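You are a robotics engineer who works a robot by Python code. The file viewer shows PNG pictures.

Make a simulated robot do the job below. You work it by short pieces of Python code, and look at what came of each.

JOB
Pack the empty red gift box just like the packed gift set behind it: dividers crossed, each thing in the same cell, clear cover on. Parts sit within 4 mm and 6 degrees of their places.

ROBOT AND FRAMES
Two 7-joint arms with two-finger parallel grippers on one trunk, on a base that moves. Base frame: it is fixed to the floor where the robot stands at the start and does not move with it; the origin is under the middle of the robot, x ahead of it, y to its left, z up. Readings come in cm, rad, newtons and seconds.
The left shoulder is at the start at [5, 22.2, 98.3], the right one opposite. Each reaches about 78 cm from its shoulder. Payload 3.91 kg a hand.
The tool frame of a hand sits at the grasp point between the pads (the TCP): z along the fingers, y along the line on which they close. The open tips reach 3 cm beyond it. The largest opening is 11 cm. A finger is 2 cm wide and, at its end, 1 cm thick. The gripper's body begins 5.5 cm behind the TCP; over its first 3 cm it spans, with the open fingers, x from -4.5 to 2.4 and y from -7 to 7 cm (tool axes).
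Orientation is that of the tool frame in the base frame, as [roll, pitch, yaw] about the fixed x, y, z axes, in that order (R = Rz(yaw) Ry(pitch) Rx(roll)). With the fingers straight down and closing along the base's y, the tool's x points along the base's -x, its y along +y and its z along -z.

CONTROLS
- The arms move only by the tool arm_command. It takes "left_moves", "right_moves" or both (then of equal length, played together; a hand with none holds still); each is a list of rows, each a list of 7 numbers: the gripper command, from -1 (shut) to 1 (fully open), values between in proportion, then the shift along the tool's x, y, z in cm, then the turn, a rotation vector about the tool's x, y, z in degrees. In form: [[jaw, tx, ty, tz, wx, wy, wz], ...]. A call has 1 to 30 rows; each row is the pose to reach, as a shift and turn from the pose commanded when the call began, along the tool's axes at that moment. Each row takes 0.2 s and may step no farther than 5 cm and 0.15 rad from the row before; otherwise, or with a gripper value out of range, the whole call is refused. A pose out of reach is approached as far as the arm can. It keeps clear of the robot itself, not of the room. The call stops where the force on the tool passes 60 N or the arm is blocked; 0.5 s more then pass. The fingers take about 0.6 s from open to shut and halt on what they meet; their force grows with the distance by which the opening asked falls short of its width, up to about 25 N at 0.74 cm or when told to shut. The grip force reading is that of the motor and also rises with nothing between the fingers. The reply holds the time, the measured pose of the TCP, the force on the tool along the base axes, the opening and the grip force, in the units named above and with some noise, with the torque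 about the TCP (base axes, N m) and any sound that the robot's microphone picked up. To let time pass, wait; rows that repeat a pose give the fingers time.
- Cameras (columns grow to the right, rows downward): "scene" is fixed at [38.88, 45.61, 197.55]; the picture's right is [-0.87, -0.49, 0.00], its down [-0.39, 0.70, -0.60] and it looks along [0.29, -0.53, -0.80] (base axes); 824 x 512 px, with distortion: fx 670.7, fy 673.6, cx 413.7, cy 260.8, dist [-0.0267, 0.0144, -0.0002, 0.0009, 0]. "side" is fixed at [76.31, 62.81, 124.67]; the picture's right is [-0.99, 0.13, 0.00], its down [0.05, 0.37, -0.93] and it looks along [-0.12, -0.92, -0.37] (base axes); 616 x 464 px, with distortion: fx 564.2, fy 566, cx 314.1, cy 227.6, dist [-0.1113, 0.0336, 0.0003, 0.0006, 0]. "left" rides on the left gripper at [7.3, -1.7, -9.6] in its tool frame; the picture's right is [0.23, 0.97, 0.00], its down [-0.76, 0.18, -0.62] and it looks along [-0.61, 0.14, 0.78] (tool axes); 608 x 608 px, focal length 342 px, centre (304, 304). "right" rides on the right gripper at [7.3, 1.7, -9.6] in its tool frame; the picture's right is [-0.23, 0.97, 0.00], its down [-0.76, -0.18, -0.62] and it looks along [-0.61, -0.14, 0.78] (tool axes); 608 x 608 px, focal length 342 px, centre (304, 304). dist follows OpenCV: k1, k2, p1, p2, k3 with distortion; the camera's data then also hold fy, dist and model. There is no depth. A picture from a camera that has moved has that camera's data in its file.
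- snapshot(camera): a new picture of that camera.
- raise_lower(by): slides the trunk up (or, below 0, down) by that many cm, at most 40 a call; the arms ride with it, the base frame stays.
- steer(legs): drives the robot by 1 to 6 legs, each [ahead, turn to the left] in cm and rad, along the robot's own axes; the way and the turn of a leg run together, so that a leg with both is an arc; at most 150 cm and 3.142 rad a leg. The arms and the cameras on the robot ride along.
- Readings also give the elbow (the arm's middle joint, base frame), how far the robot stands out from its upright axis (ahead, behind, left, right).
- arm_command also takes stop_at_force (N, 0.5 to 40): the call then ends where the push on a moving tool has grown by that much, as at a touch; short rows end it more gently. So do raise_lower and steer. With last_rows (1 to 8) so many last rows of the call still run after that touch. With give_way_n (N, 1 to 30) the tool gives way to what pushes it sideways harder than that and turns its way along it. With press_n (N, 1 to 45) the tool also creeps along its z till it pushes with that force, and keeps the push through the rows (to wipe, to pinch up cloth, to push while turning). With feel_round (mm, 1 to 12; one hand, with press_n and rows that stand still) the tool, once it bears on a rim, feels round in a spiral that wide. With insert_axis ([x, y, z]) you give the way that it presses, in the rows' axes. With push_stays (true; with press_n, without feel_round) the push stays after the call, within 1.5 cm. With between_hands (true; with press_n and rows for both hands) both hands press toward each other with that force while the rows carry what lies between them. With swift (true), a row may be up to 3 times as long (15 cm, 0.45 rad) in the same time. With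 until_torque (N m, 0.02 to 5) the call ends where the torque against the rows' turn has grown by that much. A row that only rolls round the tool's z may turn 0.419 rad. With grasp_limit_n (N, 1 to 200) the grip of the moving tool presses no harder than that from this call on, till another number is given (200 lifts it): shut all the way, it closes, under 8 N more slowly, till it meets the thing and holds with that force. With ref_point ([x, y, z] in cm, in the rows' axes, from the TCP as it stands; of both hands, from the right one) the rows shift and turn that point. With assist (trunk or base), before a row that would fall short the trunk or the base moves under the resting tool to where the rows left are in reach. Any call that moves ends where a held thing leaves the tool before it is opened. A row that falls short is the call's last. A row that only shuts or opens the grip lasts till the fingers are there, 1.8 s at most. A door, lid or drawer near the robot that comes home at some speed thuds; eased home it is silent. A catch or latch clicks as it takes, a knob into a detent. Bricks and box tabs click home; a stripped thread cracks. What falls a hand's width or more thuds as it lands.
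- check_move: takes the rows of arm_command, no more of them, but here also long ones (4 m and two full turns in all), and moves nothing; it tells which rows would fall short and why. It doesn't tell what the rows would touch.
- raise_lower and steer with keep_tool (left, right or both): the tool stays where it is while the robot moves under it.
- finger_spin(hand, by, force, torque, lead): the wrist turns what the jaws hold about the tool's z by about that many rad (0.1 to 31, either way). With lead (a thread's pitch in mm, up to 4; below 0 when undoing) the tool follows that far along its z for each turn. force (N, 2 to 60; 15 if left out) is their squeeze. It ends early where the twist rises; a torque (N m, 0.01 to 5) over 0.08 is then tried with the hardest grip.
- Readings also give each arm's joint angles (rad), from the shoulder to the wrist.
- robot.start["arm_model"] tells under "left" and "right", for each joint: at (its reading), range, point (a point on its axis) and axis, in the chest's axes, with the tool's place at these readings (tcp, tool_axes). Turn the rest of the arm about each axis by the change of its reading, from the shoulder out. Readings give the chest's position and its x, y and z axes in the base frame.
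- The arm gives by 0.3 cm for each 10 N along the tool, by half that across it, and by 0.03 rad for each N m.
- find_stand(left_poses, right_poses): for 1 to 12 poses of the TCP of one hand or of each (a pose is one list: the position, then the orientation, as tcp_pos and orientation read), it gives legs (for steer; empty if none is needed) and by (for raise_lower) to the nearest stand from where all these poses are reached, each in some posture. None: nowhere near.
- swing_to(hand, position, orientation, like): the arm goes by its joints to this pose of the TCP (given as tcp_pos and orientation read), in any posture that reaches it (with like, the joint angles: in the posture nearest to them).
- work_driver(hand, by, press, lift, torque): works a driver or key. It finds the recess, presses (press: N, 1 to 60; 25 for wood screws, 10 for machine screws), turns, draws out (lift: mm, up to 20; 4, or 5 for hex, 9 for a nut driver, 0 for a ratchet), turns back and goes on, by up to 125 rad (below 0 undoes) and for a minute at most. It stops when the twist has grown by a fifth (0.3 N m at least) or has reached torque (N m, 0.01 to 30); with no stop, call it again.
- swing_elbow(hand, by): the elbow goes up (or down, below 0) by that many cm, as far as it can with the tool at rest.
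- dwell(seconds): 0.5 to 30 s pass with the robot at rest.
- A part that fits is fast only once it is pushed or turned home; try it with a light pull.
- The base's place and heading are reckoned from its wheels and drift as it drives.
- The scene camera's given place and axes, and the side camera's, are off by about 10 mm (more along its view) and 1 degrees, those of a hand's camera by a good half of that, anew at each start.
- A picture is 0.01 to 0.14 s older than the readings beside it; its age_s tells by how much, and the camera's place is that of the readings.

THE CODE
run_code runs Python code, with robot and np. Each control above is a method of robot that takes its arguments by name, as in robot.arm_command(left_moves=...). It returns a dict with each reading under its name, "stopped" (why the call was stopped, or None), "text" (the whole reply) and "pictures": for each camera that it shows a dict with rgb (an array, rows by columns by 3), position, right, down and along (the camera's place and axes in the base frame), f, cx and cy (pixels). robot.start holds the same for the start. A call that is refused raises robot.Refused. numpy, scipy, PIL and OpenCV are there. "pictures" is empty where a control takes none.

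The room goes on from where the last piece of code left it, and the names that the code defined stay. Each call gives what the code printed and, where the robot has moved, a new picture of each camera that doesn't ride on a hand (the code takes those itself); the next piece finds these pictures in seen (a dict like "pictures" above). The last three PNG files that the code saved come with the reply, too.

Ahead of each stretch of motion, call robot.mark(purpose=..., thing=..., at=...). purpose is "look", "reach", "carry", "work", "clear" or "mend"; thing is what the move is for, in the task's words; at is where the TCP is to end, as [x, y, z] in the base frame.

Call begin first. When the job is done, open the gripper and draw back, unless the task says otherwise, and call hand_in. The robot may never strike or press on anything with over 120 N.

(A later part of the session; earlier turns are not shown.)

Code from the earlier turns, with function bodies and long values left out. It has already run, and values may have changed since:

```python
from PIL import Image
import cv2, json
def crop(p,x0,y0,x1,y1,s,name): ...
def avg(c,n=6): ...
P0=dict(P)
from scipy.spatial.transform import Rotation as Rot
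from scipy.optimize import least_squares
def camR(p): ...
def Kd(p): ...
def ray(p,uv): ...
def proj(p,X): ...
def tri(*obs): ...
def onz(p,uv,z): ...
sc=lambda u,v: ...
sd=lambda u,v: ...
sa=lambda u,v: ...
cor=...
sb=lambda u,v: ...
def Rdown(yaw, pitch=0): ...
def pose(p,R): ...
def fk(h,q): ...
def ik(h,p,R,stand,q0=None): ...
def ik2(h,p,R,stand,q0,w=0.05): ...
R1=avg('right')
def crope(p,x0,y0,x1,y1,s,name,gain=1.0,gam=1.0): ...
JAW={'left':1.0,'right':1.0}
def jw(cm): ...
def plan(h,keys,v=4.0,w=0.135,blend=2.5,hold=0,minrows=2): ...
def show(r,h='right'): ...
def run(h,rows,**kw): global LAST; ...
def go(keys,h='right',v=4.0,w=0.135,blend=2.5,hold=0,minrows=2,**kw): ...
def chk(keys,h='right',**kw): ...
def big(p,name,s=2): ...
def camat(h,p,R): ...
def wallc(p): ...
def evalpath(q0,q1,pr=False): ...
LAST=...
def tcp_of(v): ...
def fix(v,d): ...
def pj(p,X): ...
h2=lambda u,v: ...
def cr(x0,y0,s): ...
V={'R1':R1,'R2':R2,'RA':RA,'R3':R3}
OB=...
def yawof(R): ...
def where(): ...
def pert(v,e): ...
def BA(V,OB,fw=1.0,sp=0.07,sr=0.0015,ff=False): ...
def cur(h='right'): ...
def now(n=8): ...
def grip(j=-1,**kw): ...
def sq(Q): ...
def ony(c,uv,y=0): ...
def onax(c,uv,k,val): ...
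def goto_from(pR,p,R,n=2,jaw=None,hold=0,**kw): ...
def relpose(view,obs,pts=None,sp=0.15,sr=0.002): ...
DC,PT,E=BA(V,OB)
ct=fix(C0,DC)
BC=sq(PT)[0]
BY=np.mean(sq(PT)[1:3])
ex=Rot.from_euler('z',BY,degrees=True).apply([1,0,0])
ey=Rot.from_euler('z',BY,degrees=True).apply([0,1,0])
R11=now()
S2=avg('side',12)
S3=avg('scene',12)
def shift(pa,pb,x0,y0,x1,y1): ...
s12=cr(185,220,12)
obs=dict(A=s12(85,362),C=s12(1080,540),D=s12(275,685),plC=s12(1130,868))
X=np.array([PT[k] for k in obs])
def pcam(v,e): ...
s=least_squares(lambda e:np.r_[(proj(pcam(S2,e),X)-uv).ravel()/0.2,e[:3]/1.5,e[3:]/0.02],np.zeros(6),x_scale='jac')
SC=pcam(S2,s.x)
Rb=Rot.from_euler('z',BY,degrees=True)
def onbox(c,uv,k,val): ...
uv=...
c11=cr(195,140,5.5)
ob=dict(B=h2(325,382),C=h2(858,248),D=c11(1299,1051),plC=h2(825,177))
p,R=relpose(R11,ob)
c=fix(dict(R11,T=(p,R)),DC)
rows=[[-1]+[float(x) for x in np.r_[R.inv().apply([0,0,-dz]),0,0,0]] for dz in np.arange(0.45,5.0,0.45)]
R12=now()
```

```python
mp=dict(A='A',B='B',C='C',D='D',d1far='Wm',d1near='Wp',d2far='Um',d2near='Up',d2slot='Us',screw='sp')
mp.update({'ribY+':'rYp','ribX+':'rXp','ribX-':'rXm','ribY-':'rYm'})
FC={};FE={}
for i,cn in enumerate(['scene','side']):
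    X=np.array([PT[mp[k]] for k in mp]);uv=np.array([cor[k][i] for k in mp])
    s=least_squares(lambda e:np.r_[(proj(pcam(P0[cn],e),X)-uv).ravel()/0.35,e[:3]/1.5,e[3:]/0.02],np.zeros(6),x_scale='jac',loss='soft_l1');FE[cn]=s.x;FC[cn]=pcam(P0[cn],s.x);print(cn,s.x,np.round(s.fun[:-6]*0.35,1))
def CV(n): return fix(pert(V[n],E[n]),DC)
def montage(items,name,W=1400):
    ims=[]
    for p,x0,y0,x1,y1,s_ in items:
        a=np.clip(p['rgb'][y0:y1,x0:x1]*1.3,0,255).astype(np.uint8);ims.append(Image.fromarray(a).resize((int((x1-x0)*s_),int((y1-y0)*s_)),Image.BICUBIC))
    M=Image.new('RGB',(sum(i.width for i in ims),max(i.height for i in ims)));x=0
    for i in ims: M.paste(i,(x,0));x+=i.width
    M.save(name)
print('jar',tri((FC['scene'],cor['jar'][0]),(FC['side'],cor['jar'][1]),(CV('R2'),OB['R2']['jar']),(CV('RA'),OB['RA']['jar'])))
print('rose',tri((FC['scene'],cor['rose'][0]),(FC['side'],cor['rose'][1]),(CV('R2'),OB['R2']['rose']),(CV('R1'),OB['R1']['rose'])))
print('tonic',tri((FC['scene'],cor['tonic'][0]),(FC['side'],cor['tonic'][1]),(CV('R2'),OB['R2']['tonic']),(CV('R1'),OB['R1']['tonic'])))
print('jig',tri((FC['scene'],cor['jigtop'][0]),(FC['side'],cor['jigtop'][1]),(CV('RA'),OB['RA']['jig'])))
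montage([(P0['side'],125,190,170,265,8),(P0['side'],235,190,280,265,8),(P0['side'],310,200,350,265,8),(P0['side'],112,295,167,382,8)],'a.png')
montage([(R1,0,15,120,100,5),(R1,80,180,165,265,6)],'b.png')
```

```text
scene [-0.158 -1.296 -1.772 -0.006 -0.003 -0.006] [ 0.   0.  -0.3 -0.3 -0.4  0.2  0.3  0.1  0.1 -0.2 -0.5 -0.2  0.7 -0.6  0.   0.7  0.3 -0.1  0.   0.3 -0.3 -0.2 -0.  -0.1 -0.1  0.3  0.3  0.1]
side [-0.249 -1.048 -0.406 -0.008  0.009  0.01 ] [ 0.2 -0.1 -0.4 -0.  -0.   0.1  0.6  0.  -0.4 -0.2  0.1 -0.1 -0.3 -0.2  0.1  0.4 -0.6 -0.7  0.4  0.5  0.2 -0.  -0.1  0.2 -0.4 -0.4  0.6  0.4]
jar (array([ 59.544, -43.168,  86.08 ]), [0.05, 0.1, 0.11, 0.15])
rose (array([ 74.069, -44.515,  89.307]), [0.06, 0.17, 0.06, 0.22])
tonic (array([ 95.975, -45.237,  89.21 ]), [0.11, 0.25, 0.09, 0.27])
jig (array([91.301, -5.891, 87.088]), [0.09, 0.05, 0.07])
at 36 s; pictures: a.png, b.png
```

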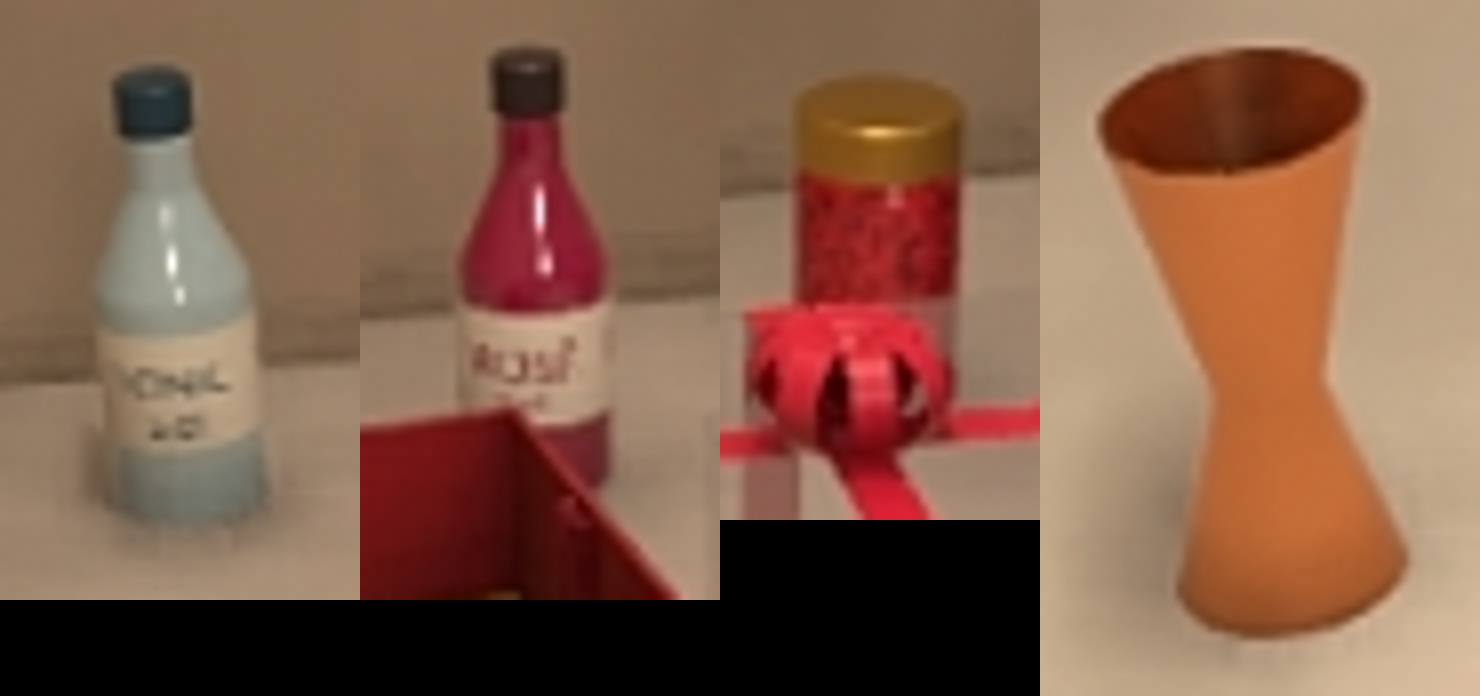

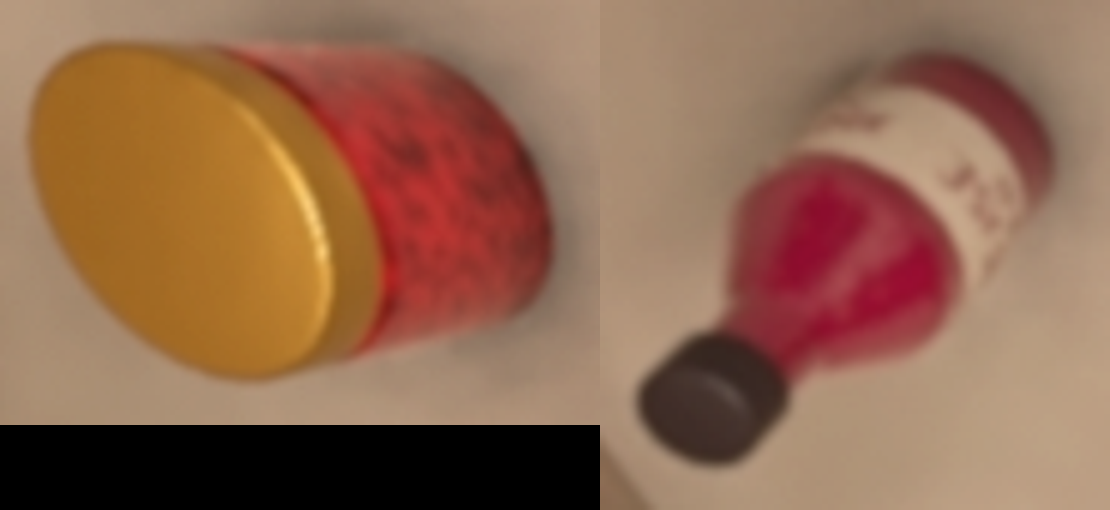

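```python
JAR=np.array([59.54,-43.17,86.1])
p,R=cur()
keys=[(p+[0,0,5.5],None,jw(2.0)),([73,-31.5,94],Rdown(5),jw(4)),([61,-42,94.5],Rdown(-25),jw(6.6)),([JAR[0],JAR[1],91.5],Rdown(-25),None),([JAR[0],JAR[1],87.1],Rdown(-25),None)]
rows=plan('right',keys,v=3.6);res=robot.check_move(right_moves=rows)['text'];print(res)
if 'every row' in res:
    robot.mark(purpose='clear',thing='divider with the slot below',at=[76.9,-29.6,90])
    grip(jw(2.0))
    robot.mark(purpose='reach',thing='jar',at=[59.54,-43.17,87.1])
    go(keys,v=3.6,hold=1);where();R13=now();big(R13,'r.png')
```

```text
every row is in reach
t 36.9 stop None | tcp [77.12, -29.78, 84.49] yaw 16.13 z [0.003, 0.001, -1.0] F [-0.3, 0.0, -0.3] T [0.05, -0.01, -0.02] open 1.99 grip 0.0 elbow [52.66, -45.0, 106.66] q [1.312, 1.14, -1.445, 1.679, -1.693, 1.471, -2.787]
  >> right joints allow a turn about the tool's z of: [5.76, -0.175]
t 39.9 stop None | tcp [59.55, -43.27, 87.2] yaw -24.67 z [-0.008, 0.001, -1.0] F [-0.2, -0.7, 0.7] T [-0.03, -0.02, -0.02] open 6.56 grip 0.1 elbow [32.18, -49.76, 111.3] q [1.333, 1.887, -1.515, 2.087, -1.587, 1.395, -2.41]
  >> right joints allow a turn about the tool's z of: [5.411, -0.524]
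TCP [ 59.531 -43.294  87.117] yaw -24.74 z [-0.008  0.001 -1.   ]
at 40 s; pictures: scene, side, r.png
```

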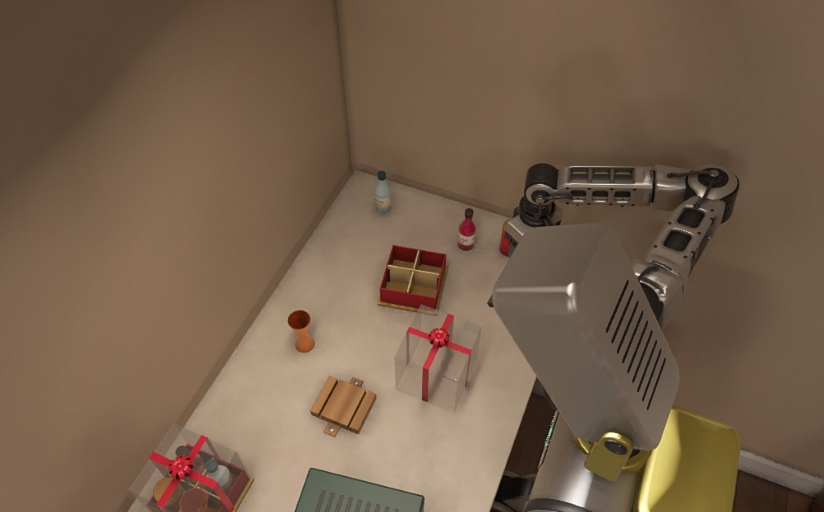

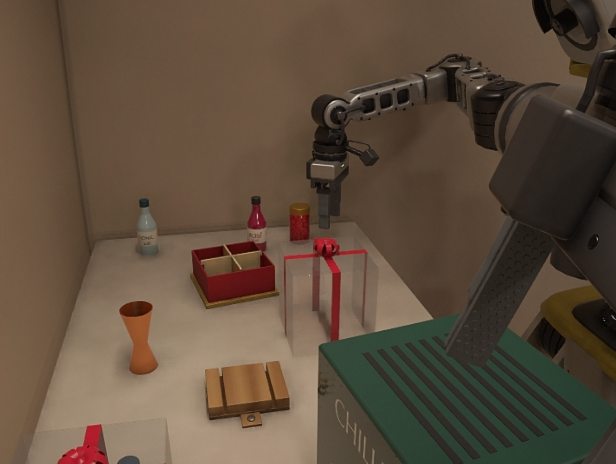

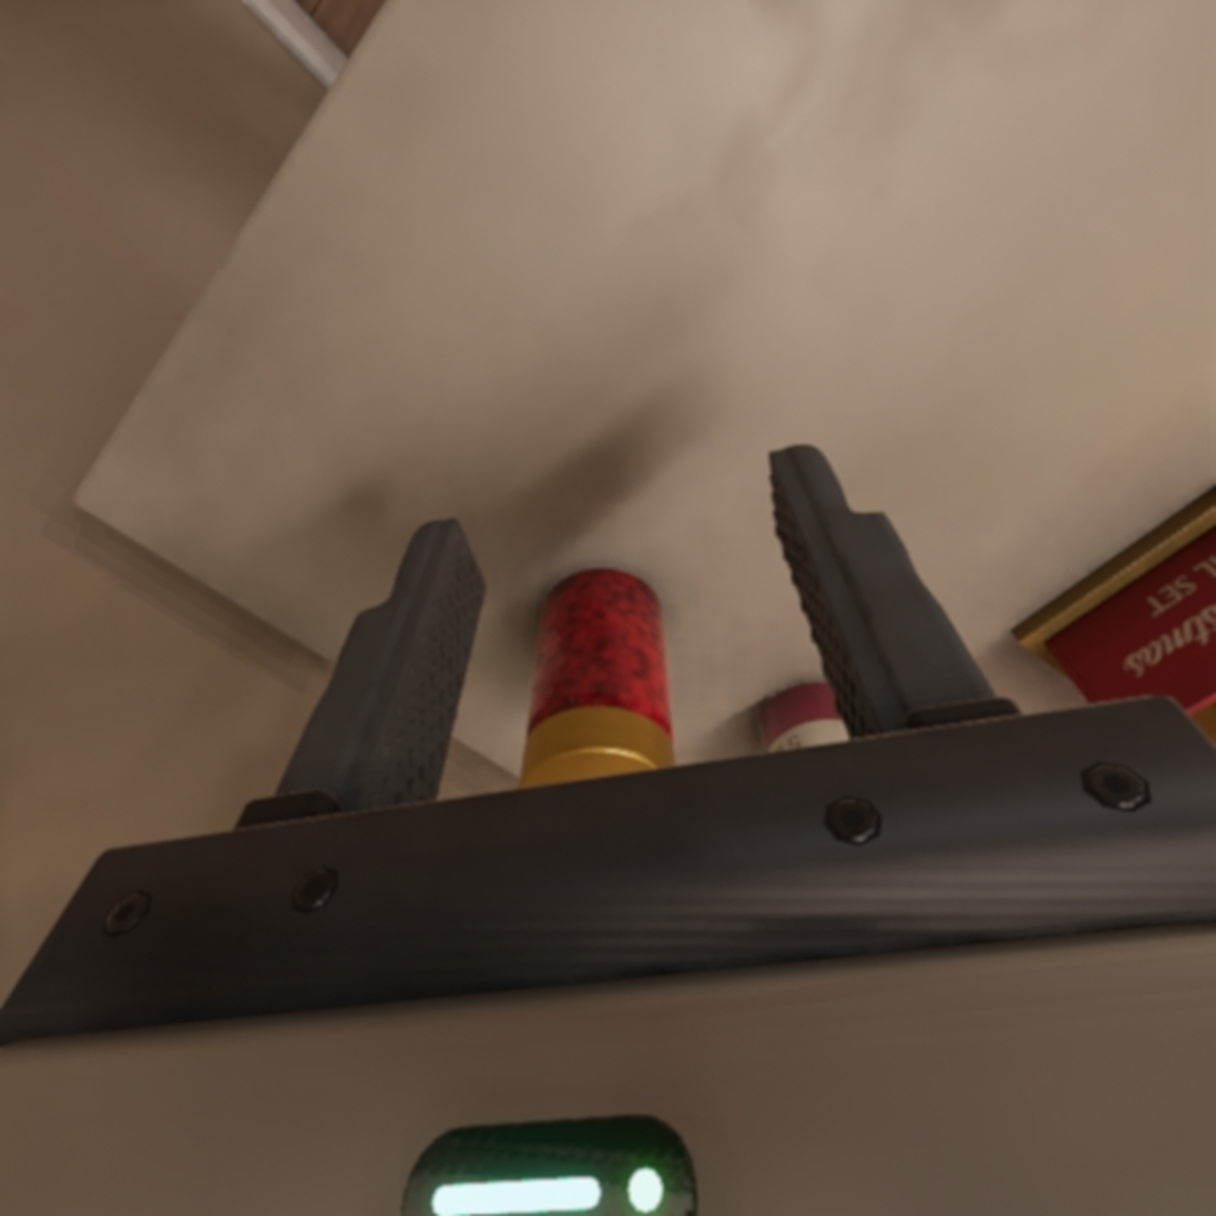

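```python
print(LAST['text'])
S4=avg('side',10);S5=avg('scene',10)
for n,bx in [('tonic',(134,195,162,258)),('rose',(244,195,270,238)),('jig',(116,298,162,376)),('cover',(312,236,372,300)),('boxD',(200,295,222,312)),('boxC',(268,284,281,300))]: print(n,shift(P0['side'],S4,*bx))
montage([(S4,280,195,350,255,10),(S5,485,205,540,270,10)],'a.png');crope(R13,240,270,360,400,8,'b.png',1.3)
```

```text
t: 39.9
left_tcp_pos: [66.19, 46.08, 111.97]
left_orientation: [3.139, 0.348, 2.964]
left_contact_force: [-0.4, -0.4, 0.4]
left_ft_torque: [0.0, -0.01, 0.01]
left_opening: 11.0
left_grip_force: 0.0
left_joint angles: [1.963, 1.346, -1.335, 1.703, -1.429, 1.826, -3.012]
left_elbow: [36.54, 53.07, 113.34]
right_tcp_pos: [59.55, -43.27, 87.2]
right_orientation: [-3.139, -0.008, 2.711]
right_contact_force: [-0.2, -0.7, 0.7]
right_ft_torque: [-0.03, -0.02, -0.02]
right_opening: 6.56
right_grip_force: 0.1
right_joint angles: [1.333, 1.887, -1.515, 2.087, -1.587, 1.395, -2.41]
right_elbow: [32.18, -49.76, 111.3]
right joints allow a turn about the tool's z of: [5.411, -0.524]
trunk travel left (down, up): [-34.0, 14.2]
robot x, y, heading: [29.19, 1.43, 0.097]
stands out: [44.8, 29.3, 56.7, 56.4]
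chest position: [29.08, 1.29, 109.65]
chest axes: [[0.9951, 0.0986, 0.0], [-0.0986, 0.9951, 0.0], [0.0, 0.0, 1.0]]
tonic (np.float32(-0.02909851), np.float32(-0.0031280518), 0.9892785398054605)
rose (np.float32(0.012786865), np.float32(-0.027496338), 0.9959352219506218)
jig (np.float32(-0.024856567), np.float32(0.018859863), 0.9990227669907056)
cover (np.float32(-0.014709473), np.float32(-0.01234436), 0.977638757852375)
boxD (np.float32(-0.918808), np.float32(0.2711792), 0.991814887426857)
boxC (np.float32(-0.8449707), np.float32(0.04107666), 0.9898780924810866)
at 40 s; pictures: a.png, b.png
```

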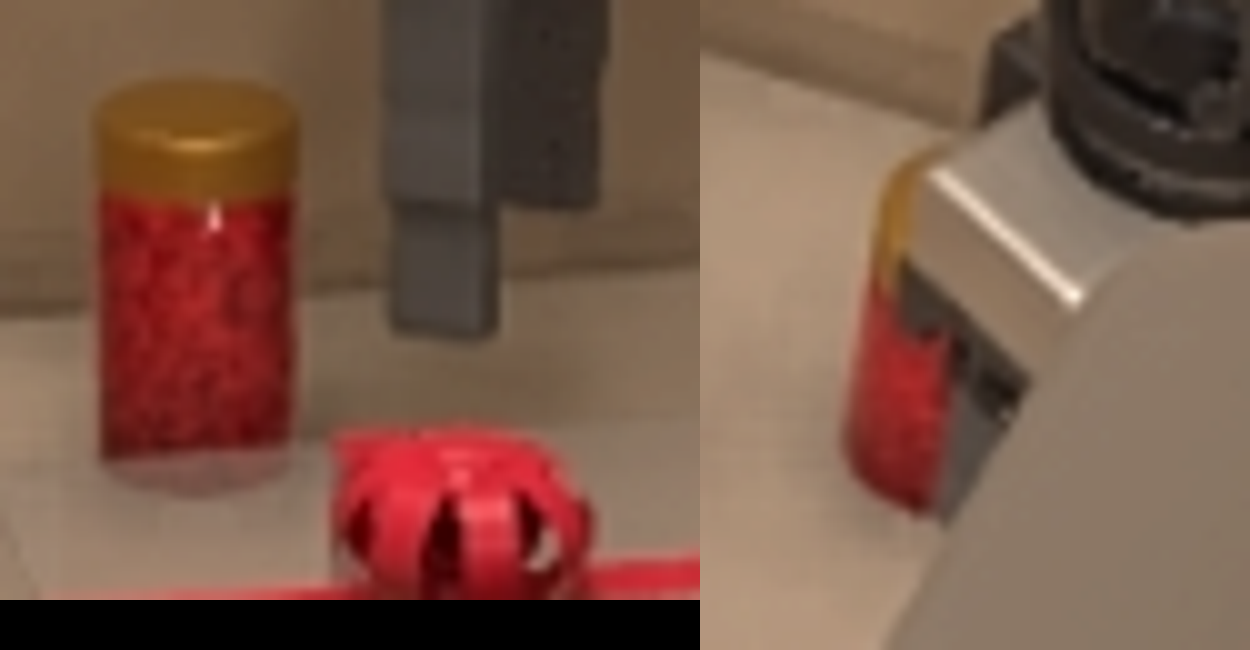

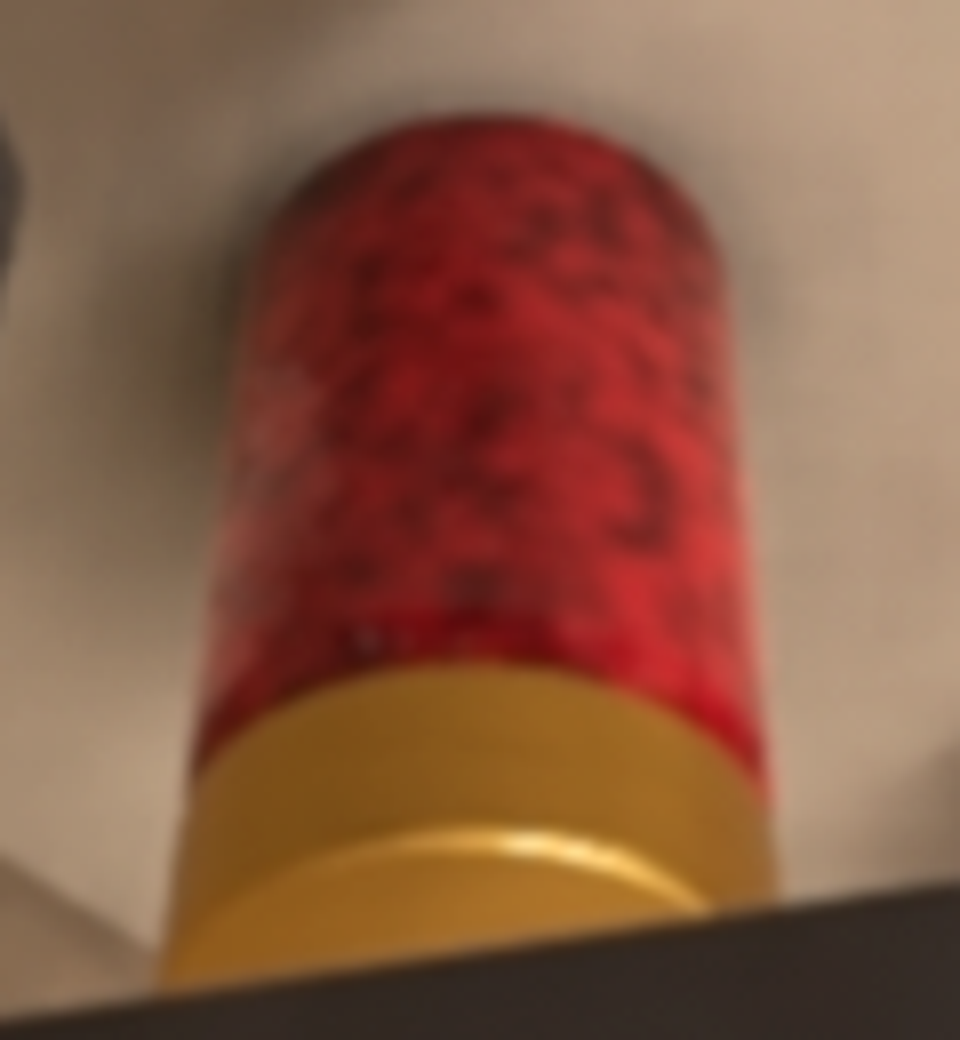

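```python
def cylfit(c,rings,sil=(),x0=None,extra=None):
    """rings: (uv list,z,r) ; sil: (uv, r) tangent rays of a vertical cylinder"""
    def f(x):
        r=[]
        for uvs,z,rad in rings:
            for uv in uvs: r.append(np.linalg.norm(onz(c,uv,z)[:2]-x[:2])-rad)
        for uv,rad in sil:
            o,v=ray(c,uv);n=np.array([-v[1],v[0]]);n/=np.linalg.norm(n);r.append(abs(n@(x[:2]-o[:2]))-rad)
        return r
    s=least_squares(f,x0[:2]);return s.x,np.round(s.fun,2)
g=cr(240,270,8);c=fix(R13,DC);p,R=R13['T']
print(onz(FC['side'],(299.7,206.2),86.1),onz(FC['side'],cor['jar'][1],86.1))
bot=[g(300,193),g(400,128),g(490,115),g(590,130),g(690,205)];lid=[g(215,755),g(330,683),g(470,661),g(620,683),g(745,765)]
sil=[(g(240,330),2.05),(g(200,690),2.05),(g(733,340),2.05),(g(762,690),2.05)]
J,res=cylfit(c,[(bot,77.85,2.03)],sil,np.array([65,-46.]));print(J,res,R.inv().apply(np.r_[J,86]-p))
for z in [84.5,84.7,84.9]: print(z,cylfit(c,[(lid,z,2.1)],[],J))
print(onz(c,h2(75,500),77.8))
```

```text
[ 65.222 -47.795  86.1  ] [ 59.566 -43.372  86.1  ]
[ 65.185 -48.284] [-0.02 -0.02 -0.03  0.01  0.01  0.11  0.05  0.07  0.06] [-7.231 -2.163  1.068]
84.5 (array([ 64.988, -48.113]), array([ 0.01,  0.  , -0.01,  0.01,  0.  ]))
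84.7 (array([ 64.832, -47.986]), array([-0.  ,  0.  , -0.01,  0.01, -0.01]))
84.9 (array([ 64.675, -47.858]), array([-0.02,  0.01,  0.  ,  0.01, -0.02]))
[ 51.336 -58.694  77.8  ]
at 40 s; pictures: none, as the robot has not moved
```

```python
JAR=np.array([65.15,-48.22,86.1])
def fclear(rows,obj,rad,thick=1.7):
    p0,R0=cur();out=[]
    for r in rows:
        p=p0+R0.apply(r[1:4]);R=R0*Rot.from_rotvec(np.radians(r[4:]));w=(r[0]+1)*5.5
        q=R.inv().apply(np.r_[obj[:2],p[2]]-p)
        dx=max(abs(q[0])-1,0);dy=max(w/2-abs(q[1]),abs(q[1])-w/2-thick,0);out.append(np.hypot(dx,dy)-rad)
    return np.round(out,2)
keys=[([62.2,-44.2,87.1],Rdown(-48),jw(7)),([64.3,-46.2,87.1],Rdown(-65),jw(7)),([JAR[0],JAR[1],87.1],Rdown(-72),jw(6.2))]
rows=plan('right',keys,v=2.2);print(fclear(rows,JAR,2.12),fclear(rows,np.array([74.07,-44.5]),1.95));res=robot.check_move(right_moves=rows)['text'];print(res)
if 'every row' in res and fclear(rows,JAR,2.12).min()>0.7:
    robot.mark(purpose='mend',thing='jar',at=[65.15,-48.22,87.1])
    run('right',rows+[rows[-1]]);where();R14=now();big(R14,'r.png')
```

```text
[3.94 3.55 3.17 2.73 2.2  1.65 1.09 0.98] [9.98 8.56 7.15 5.7  4.25 3.03 2.8  2.88]
every row is in reach
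t 42.2 stop None | tcp [65.12, -48.1, 87.27] yaw -71.88 z [0.007, 0.002, -1.0] F [1.1, -0.4, -0.1] T [-0.02, 0.0, -0.01] open 6.24 grip 0.1 elbow [36.68, -50.09, 110.61] q [1.3, 1.733, -1.452, 1.777, -1.559, 1.408, -1.744]
  >> right joints allow a turn about the tool's z of: [4.712, -1.222]
TCP [ 65.102 -48.104  87.325] yaw -71.95 z [ 0.009  0.001 -1.   ]
at 42 s; pictures: scene, side, r.png
```

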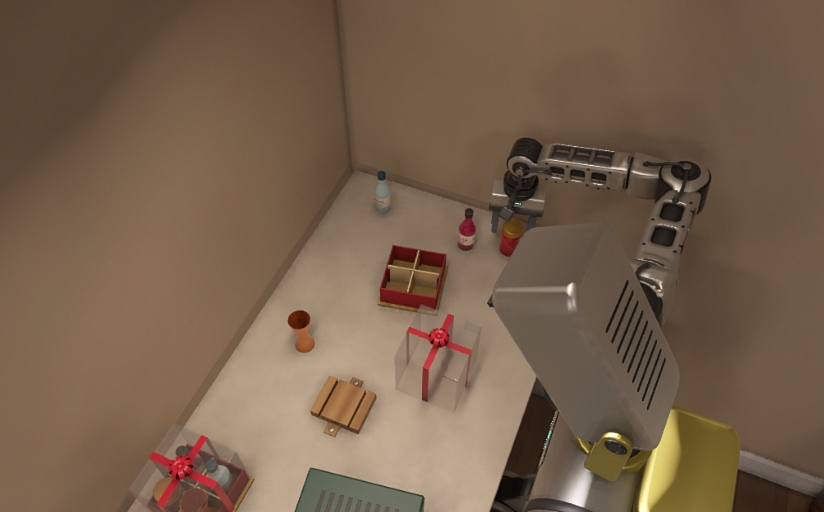

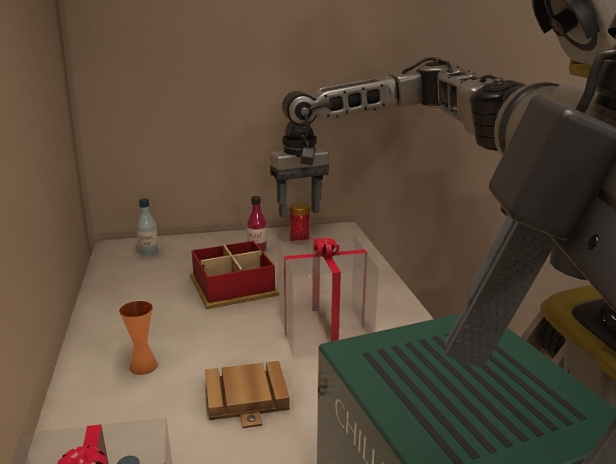

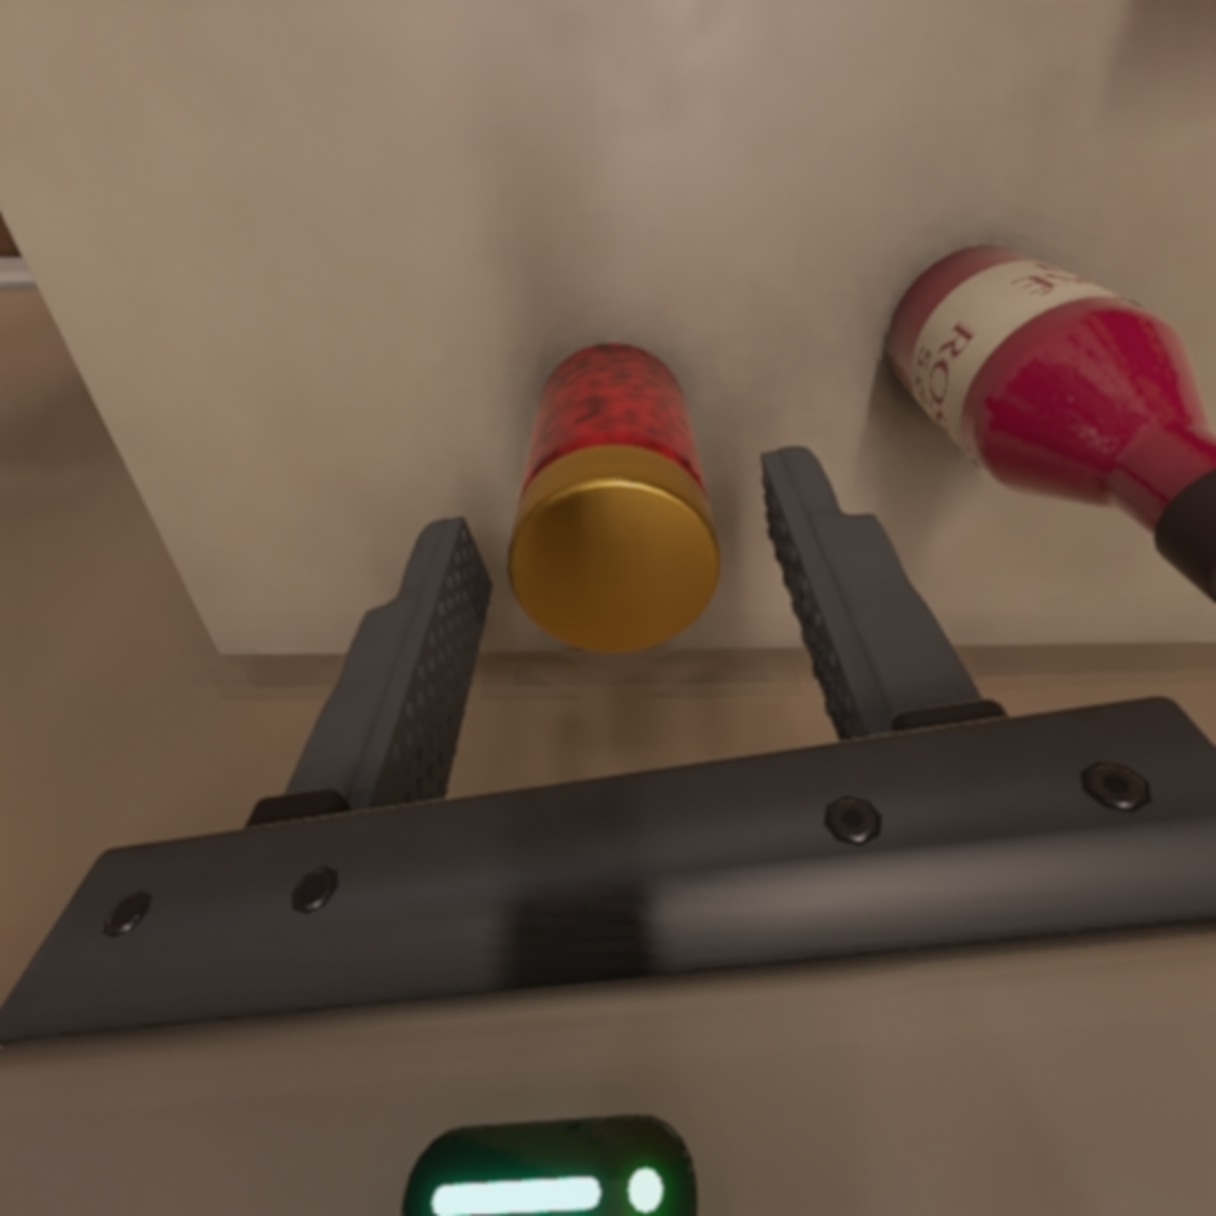

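```python
c=fix(R14,DC);p,R=R14['T']
top=[h2(511,580),h2(545,627),h2(612,652),h2(680,629),h2(718,575)];bot=[h2(565,360),h2(612,343),h2(665,362)]
for z in [85.8,86.0,86.2]: 
    J,res=cylfit(c,[(top,z,2.1)],[],JAR);print(z,J,res,R.inv().apply(np.r_[J,86]-p))
J,res=cylfit(c,[(bot,77.85,2.03)],[(h2(540,400),2.1),(h2(690,420),2.1)],JAR);print(J,res,R.inv().apply(np.r_[J,86]-p))
BC=BC+ex*0.15
def cell(sx,sy): return BC+ex*2.825*sx+ey*2.825*sy
robot.mark(purpose='reach',thing='jar',at=[65.15,-48.22,87.1])
grip();G3=now();p,R=where()
T=cell(-1,1);print(T)
robot.mark(purpose='carry',thing='jar',at=[float(T[0]),float(T[1]),88.2])
go([(p+[0,0.3,5],None,None),([67.5,-39,96],Rdown(-72),None),([T[0]-1,T[1]-1.3,96],Rdown(-73.6),None),([T[0],T[1],94.6],Rdown(-73.6),None)],v=3.4,hold=1)
where();R15=now();big(R15,'r.png')
```

```text
85.8 [ 65.057 -48.324] [ 0.   -0.05  0.06 -0.04 -0.  ] [-0.194 -0.122  1.325]
86.0 [ 65.037 -48.134] [-0.03 -0.05  0.07 -0.04 -0.04] [-0.006 -0.082  1.325]
86.2 [ 65.016 -47.942] [-0.06 -0.05  0.08 -0.04 -0.07] [ 0.182 -0.042  1.325]
[ 65.11  -48.291] [ 0.   -0.04  0.04  0.03  0.01] [-0.178 -0.062  1.325]
t 43.1 stop None | tcp [65.26, -48.12, 87.21] yaw -71.88 z [0.009, 0.001, -1.0] F [-0.3, -0.3, -0.3] T [0.03, -0.03, -0.02] open 4.18 grip 24.9 elbow [36.68, -50.09, 110.61] q [1.299, 1.733, -1.45, 1.775, -1.56, 1.408, -1.744]
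  >> right joints allow a turn about the tool's z of: [4.712, -1.222]
TCP [ 65.177 -48.084  87.231] yaw -71.96 z [ 0.009 -0.    -1.   ]
[ 75.428 -27.072  83.518]
t 45.5 stop None | tcp [75.56, -27.07, 94.48] yaw -73.77 z [-0.005, -0.003, -1.0] F [0.0, 0.2, -0.9] T [0.0, 0.02, 0.03] open 4.18 grip 24.8 elbow [53.5, -44.82, 109.04] q [1.461, 1.127, -1.325, 1.778, -1.585, 1.728, -1.112]
  >> right joints allow a turn about the tool's z of: [4.014, -1.745]
TCP [ 75.542 -27.154  94.498] yaw -73.75 z [-0.005 -0.003 -1.   ]
at 45 s; pictures: scene, side, r.png
```

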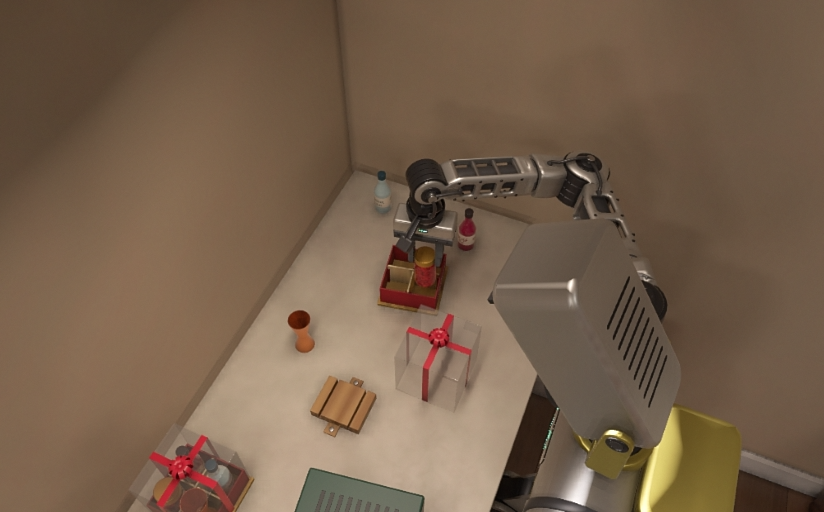

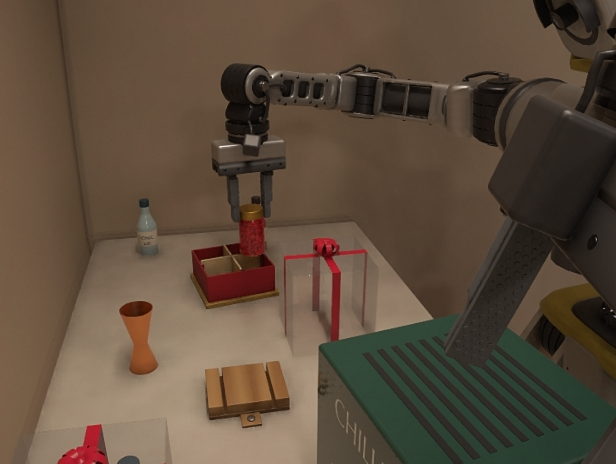

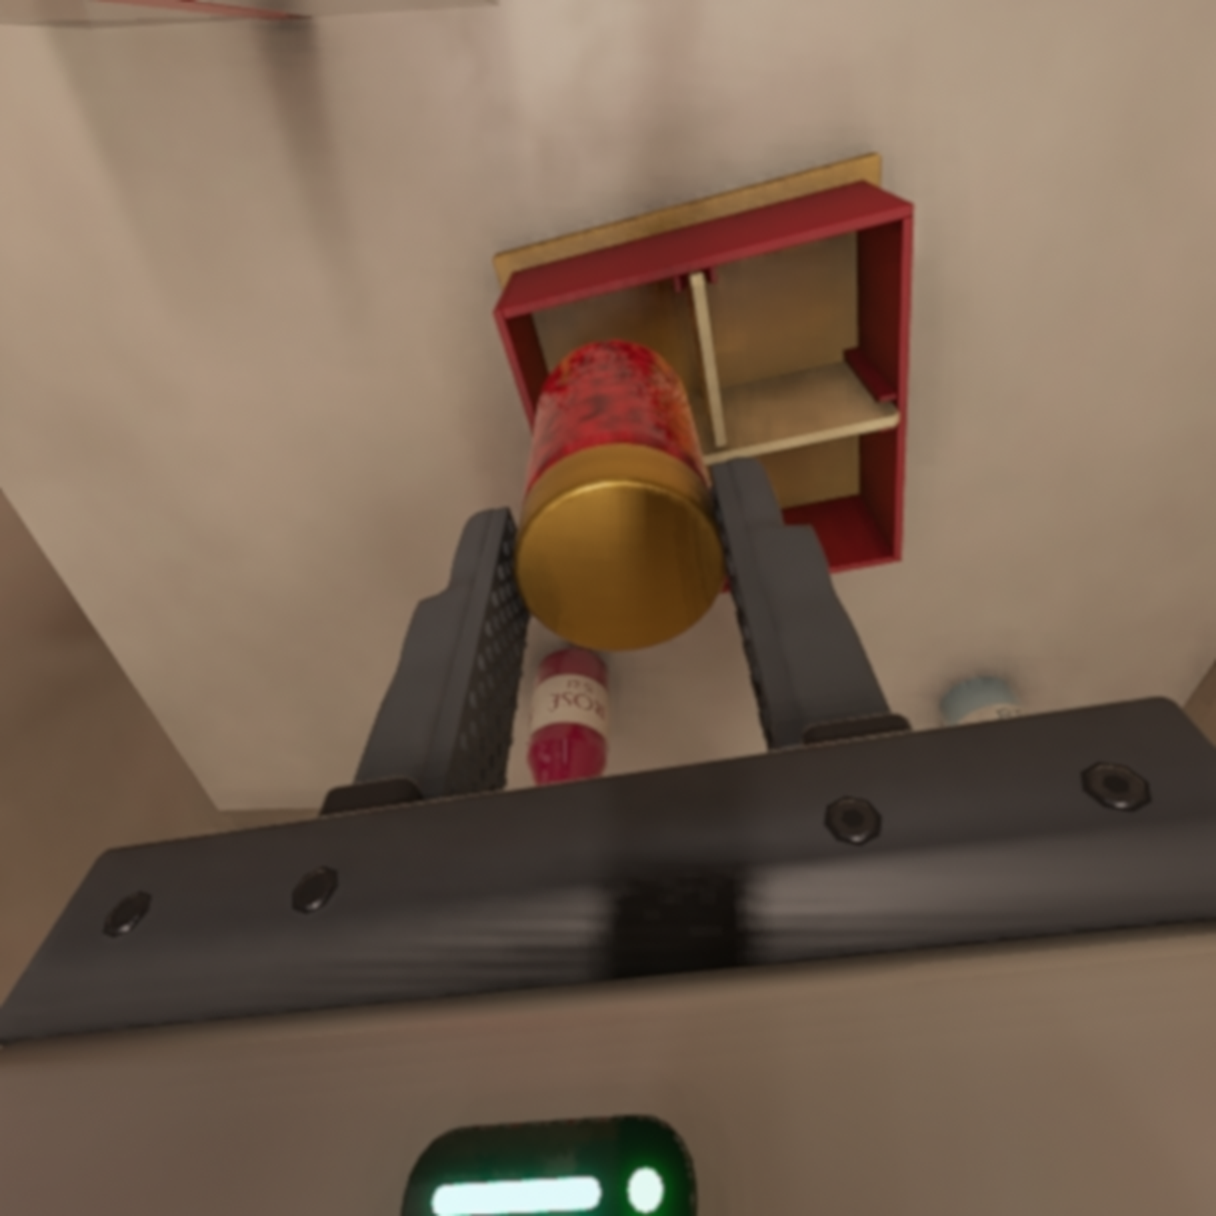

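```python
HS=5.785;ZT=83.518
SG=dict(A=(1,-1),B=(-1,-1),C=(-1,1),D=(1,1))
def boxfit(view,obs):
    c=fix(view,DC)
    def f(x):
        Rz=Rot.from_euler('z',x[2],degrees=True)
        X=np.array([np.r_[x[:2],ZT+x[3]]+Rz.apply([SG[k][0]*HS,SG[k][1]*HS,0]) for k in obs])
        return np.r_[(pj(c,X)-np.array(list(obs.values()))).ravel()/0.4,x[3]/0.08,(x[2]-BY)/1.0]
    s=least_squares(f,[BC[0],BC[1],BY,0]);print('box',s.x,'res',np.round(s.fun[:-2]*.4,1));return np.r_[s.x[:2],ZT],s.x[2]
def cellof(bc,by,sx,sy): return bc+Rot.from_euler('z',by,degrees=True).apply([2.825*sx,2.825*sy,0])
bc,by=boxfit(R15,dict(C=h2(494,313),D=h2(913,205),A=h2(902,559)))
c=fix(R15,DC);p,R=R15['T']
J,res=cylfit(c,[([h2(567,358),h2(615,340),h2(667,359)],p[2]-9.4,2.03)],[(h2(541,400),2.1),(h2(693,420),2.1)],p);print(J,res,R.inv().apply(np.r_[J,p[2]-9.4]-p))
Jt,res=cylfit(c,[([h2(519,575),h2(552,626),h2(620,650),h2(685,627),h2(723,565)],p[2]-1.35,2.1)],[],p);print(Jt,res,R.inv().apply(np.r_[Jt,p[2]-1.35]-p))
T=cellof(bc,by,-1,1);d=T[:2]-(0.7*J+0.3*Jt);print(T,d)
def lower(pR,d,z_end,fast_to=None,force=4,step=0.5,Rn=None):
    p,R=pR;w=np.zeros(3) if Rn is None else np.degrees((R.inv()*Rn).as_rotvec())
    zs=np.arange(p[2]-step,z_end-1e-6,-step)
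    rows=[[JAW['right']]+[float(x) for x in np.r_[R.inv().apply([d[0]*min(1,(i+1)/2),d[1]*min(1,(i+1)/2),z-p[2]]),w*min(1,(i+1)/2)]] for i,z in enumerate(zs)]
    return run('right',rows,stop_at_force=force)
if np.linalg.norm(d)<0.5:
    lower((p,R),d,87.3);where();R16=now();big(R16,'r.png')
```

```text
box [ 79.073 -29.079  16.731   0.011] res [ 0.2  0.  -0.1 -0.2 -0.1  0.2]
[ 75.478 -27.27 ] [-0.01 -0.03  0.03  0.04  0.02] [-0.085 -0.04   9.4  ]
[ 75.566 -27.146] [-0.09 -0.04  0.07 -0.05 -0.08] [0.002 0.033 1.35 ]
[ 75.555 -27.187  83.518] [0.051 0.046]
t 48.9 stop stopped in row 14 (right hand): the force on the tool changed by as much as was asked; the commanded pose now lies on the row's line, as far along as the tool got | tcp [75.54, -27.0, 88.04] yaw -73.66 z [-0.005, -0.003, -1.0] F [-0.6, 0.9, 0.5] T [0.01, -0.02, 0.01] open 4.18 grip 25.4 elbow [52.8, -44.75, 107.27] q [1.332, 1.131, -1.374, 1.78, -1.674, 1.578, -1.117]
  >> right joints allow a turn about the tool's z of: [4.014, -1.745]
  >> stopped in row 14 (right hand): the force on the tool changed by as much as was asked; the commanded pose now lies on the row's line, as far along as the tool got
TCP [ 75.482 -27.007  87.994] yaw -73.71 z [-0.004 -0.003 -1.   ]
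at 49 s; pictures: scene, side, r.png
```

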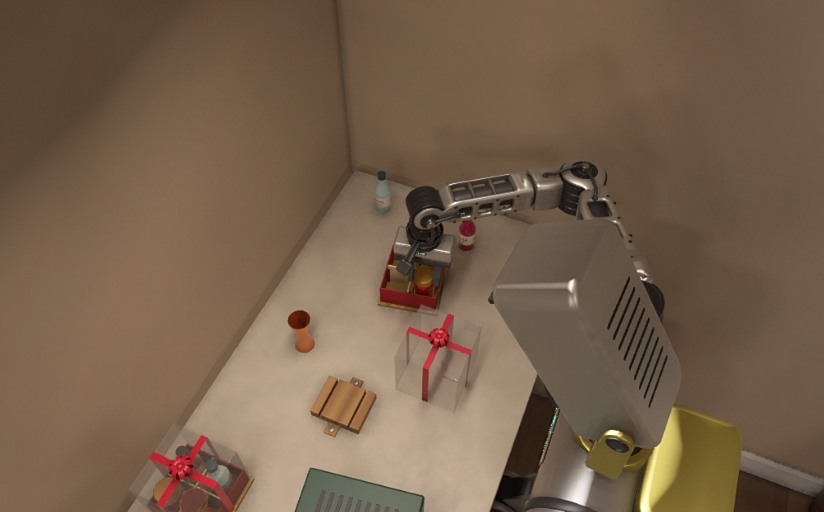

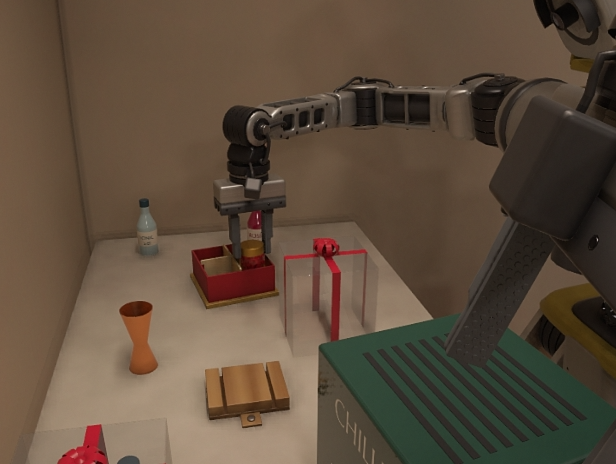

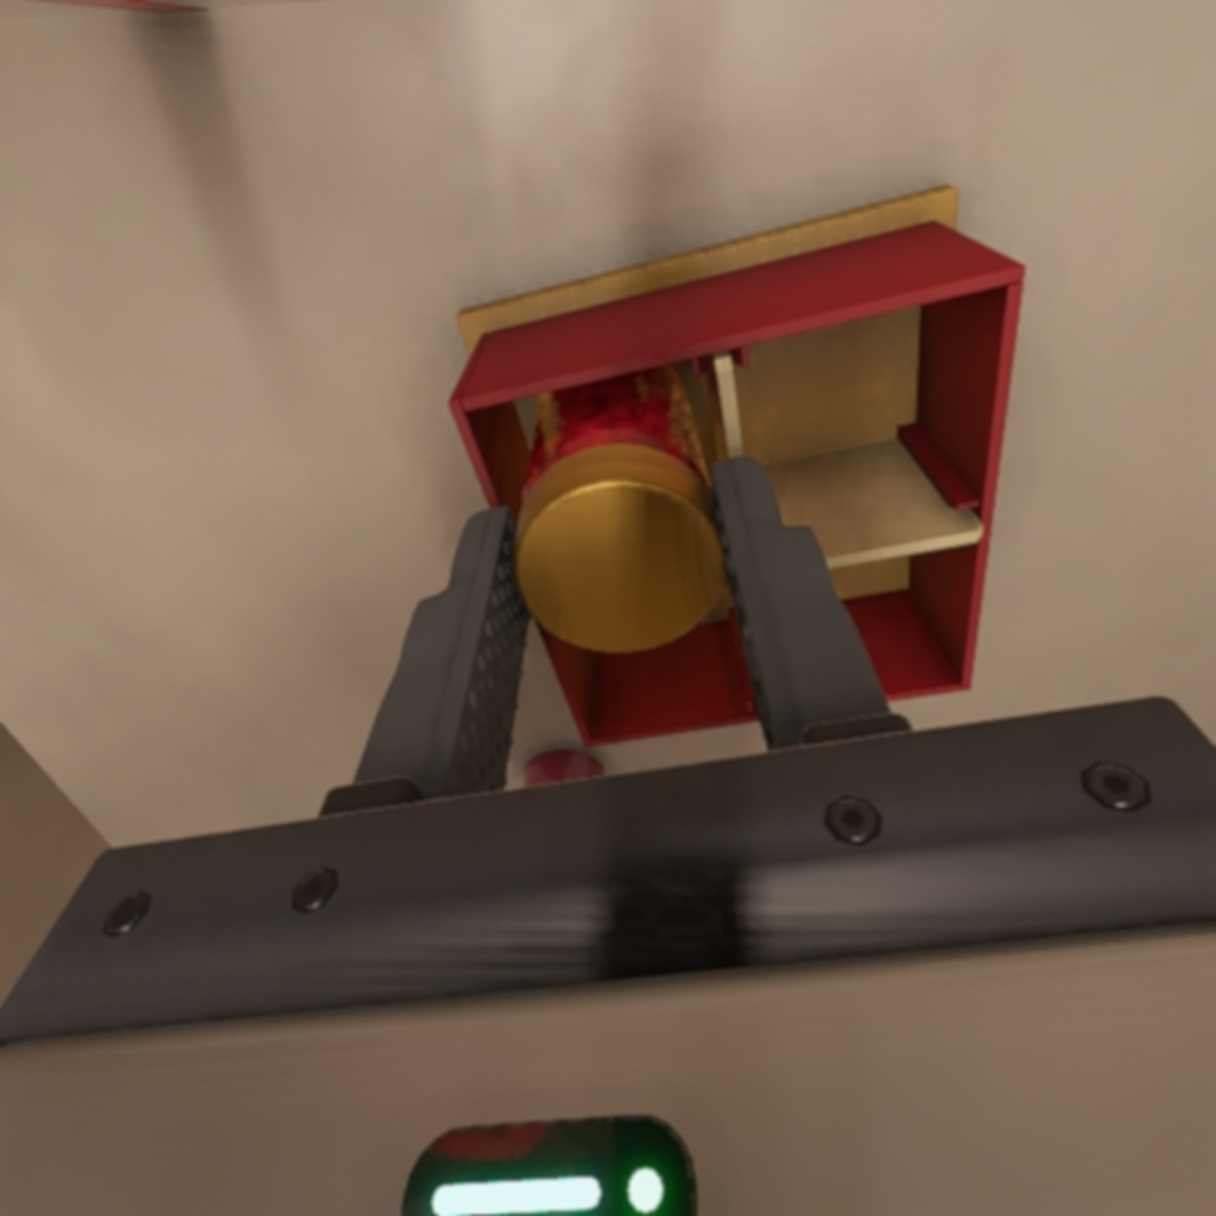

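```python
bc,by=boxfit(R16,dict(C=h2(449,402),D=h2(1025,267),A=h2(971,688),B=h2(586,746)))
p,R=R16['T'];Jw=p+R.apply([-0.05,0,8]);print('jar in box',Rot.from_euler('z',-by,degrees=True).apply(Jw-bc))
BC=bc;BY=0.5*(by+16.6);ex=Rot.from_euler('z',BY,degrees=True).apply([1,0,0]);ey=Rot.from_euler('z',BY,degrees=True).apply([0,1,0])
JIG=np.array([91.3,-5.89,87.1])
for Rj in [Rdown(-73.5),Rdown(-28.5),Rdown(-28.5,10),Rdown(-28.5,18)]:
    keys=[(p+[0,0,4],None,jw(5.6)),([80,-21,94],None,None),([90.5,-7,93.5],Rj,jw(6.6)),([JIG[0],JIG[1],88.8],Rj,None)]
    chk(keys,v=3.6)
    print(ik('right',[JIG[0],JIG[1],88.8],Rj,(29.08,1.29,0.0987,108),np.array(LAST['right_joint angles'])))
```

```text
box [ 78.94  -28.993  16.575  -0.012] res [ 0.3  0.2 -0.  -0.4 -0.3  0.2 -0.1  0.2]
jar in box [-2.79   2.828 -3.524]
11 every row is in reach
(array([ 1.521,  0.149, -1.42 ,  0.631, -1.716,  1.615, -1.285]), np.float64(0.0007134876543430166), array([ 66.043, -19.847, 106.817]))
12 every row is in reach
(array([ 1.525,  0.149, -1.433,  0.631, -1.703,  1.611, -2.07 ]), np.float64(0.0008785025654999453), array([ 66.047, -19.86 , 106.912]))
12 every row is in reach
(array([ 1.53 ,  0.238, -1.497,  0.892, -1.807,  1.54 , -1.893]), np.float64(0.0004706947808641036), array([ 65.974, -22.491, 106.945]))
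12 every row is in reach
(array([ 1.539,  0.277, -1.55 ,  1.041, -1.911,  1.501, -1.77 ]), np.float64(0.00033790893692120234), array([ 65.872, -23.65 , 107.101]))
at 49 s; pictures: scene, side
```

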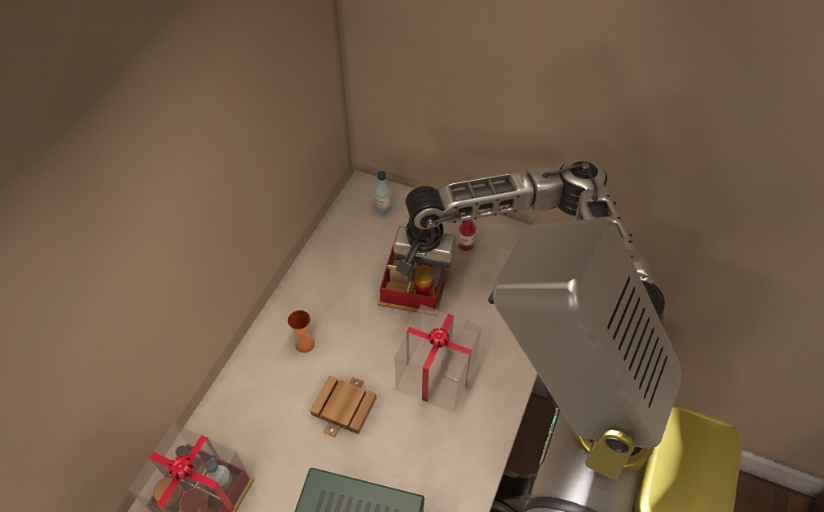

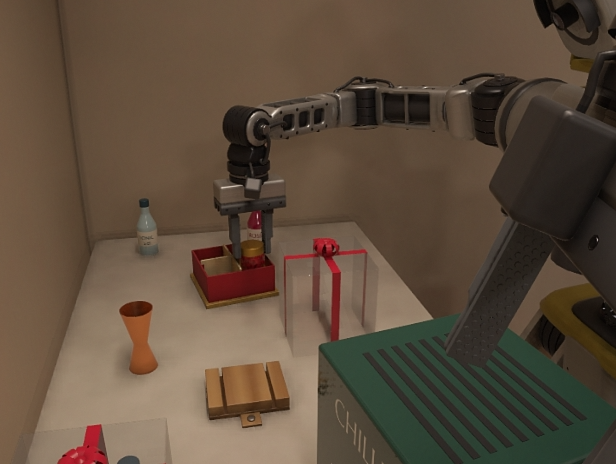

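```python
robot.mark(purpose='clear',thing='jar',at=[75.5,-27,92])
grip(jw(5.6));p,R=cur()
robot.mark(purpose='reach',thing='jigger',at=[91.3,-5.89,88.8])
go([(p+[0,0,4],None,None),([80,-21,94],None,None),([90,-7.7,94],Rdown(-73.5),jw(6.8)),([JIG[0],JIG[1],92],Rdown(-73.5),None)],v=3.6)
where();R17=now();big(R17,'r.png')
```

```text
t 49.5 stop None | tcp [75.54, -27.0, 88.04] yaw -73.66 z [-0.005, -0.003, -1.0] F [-0.3, 0.7, -0.1] T [-0.04, 0.0, 0.01] open 5.55 grip 0.1 elbow [52.8, -44.75, 107.27] q [1.332, 1.131, -1.374, 1.782, -1.674, 1.578, -1.117]
  >> right joints allow a turn about the tool's z of: [4.014, -1.745]
t 52.2 stop None | tcp [91.28, -5.75, 92.39] yaw -73.49 z [-0.002, 0.001, -1.0] F [0.1, 0.6, -0.2] T [0.01, 0.0, -0.03] open 6.79 grip 0.0 elbow [66.09, -19.89, 109.6] q [1.532, 0.147, -1.388, 0.63, -1.733, 1.644, -1.288]
  >> right joints allow a turn about the tool's z of: [4.189, -1.571]
TCP [91.213 -5.823 92.334] yaw -73.49 z [-0.003  0.002 -1.   ]
at 52 s; pictures: scene, side, r.png
```

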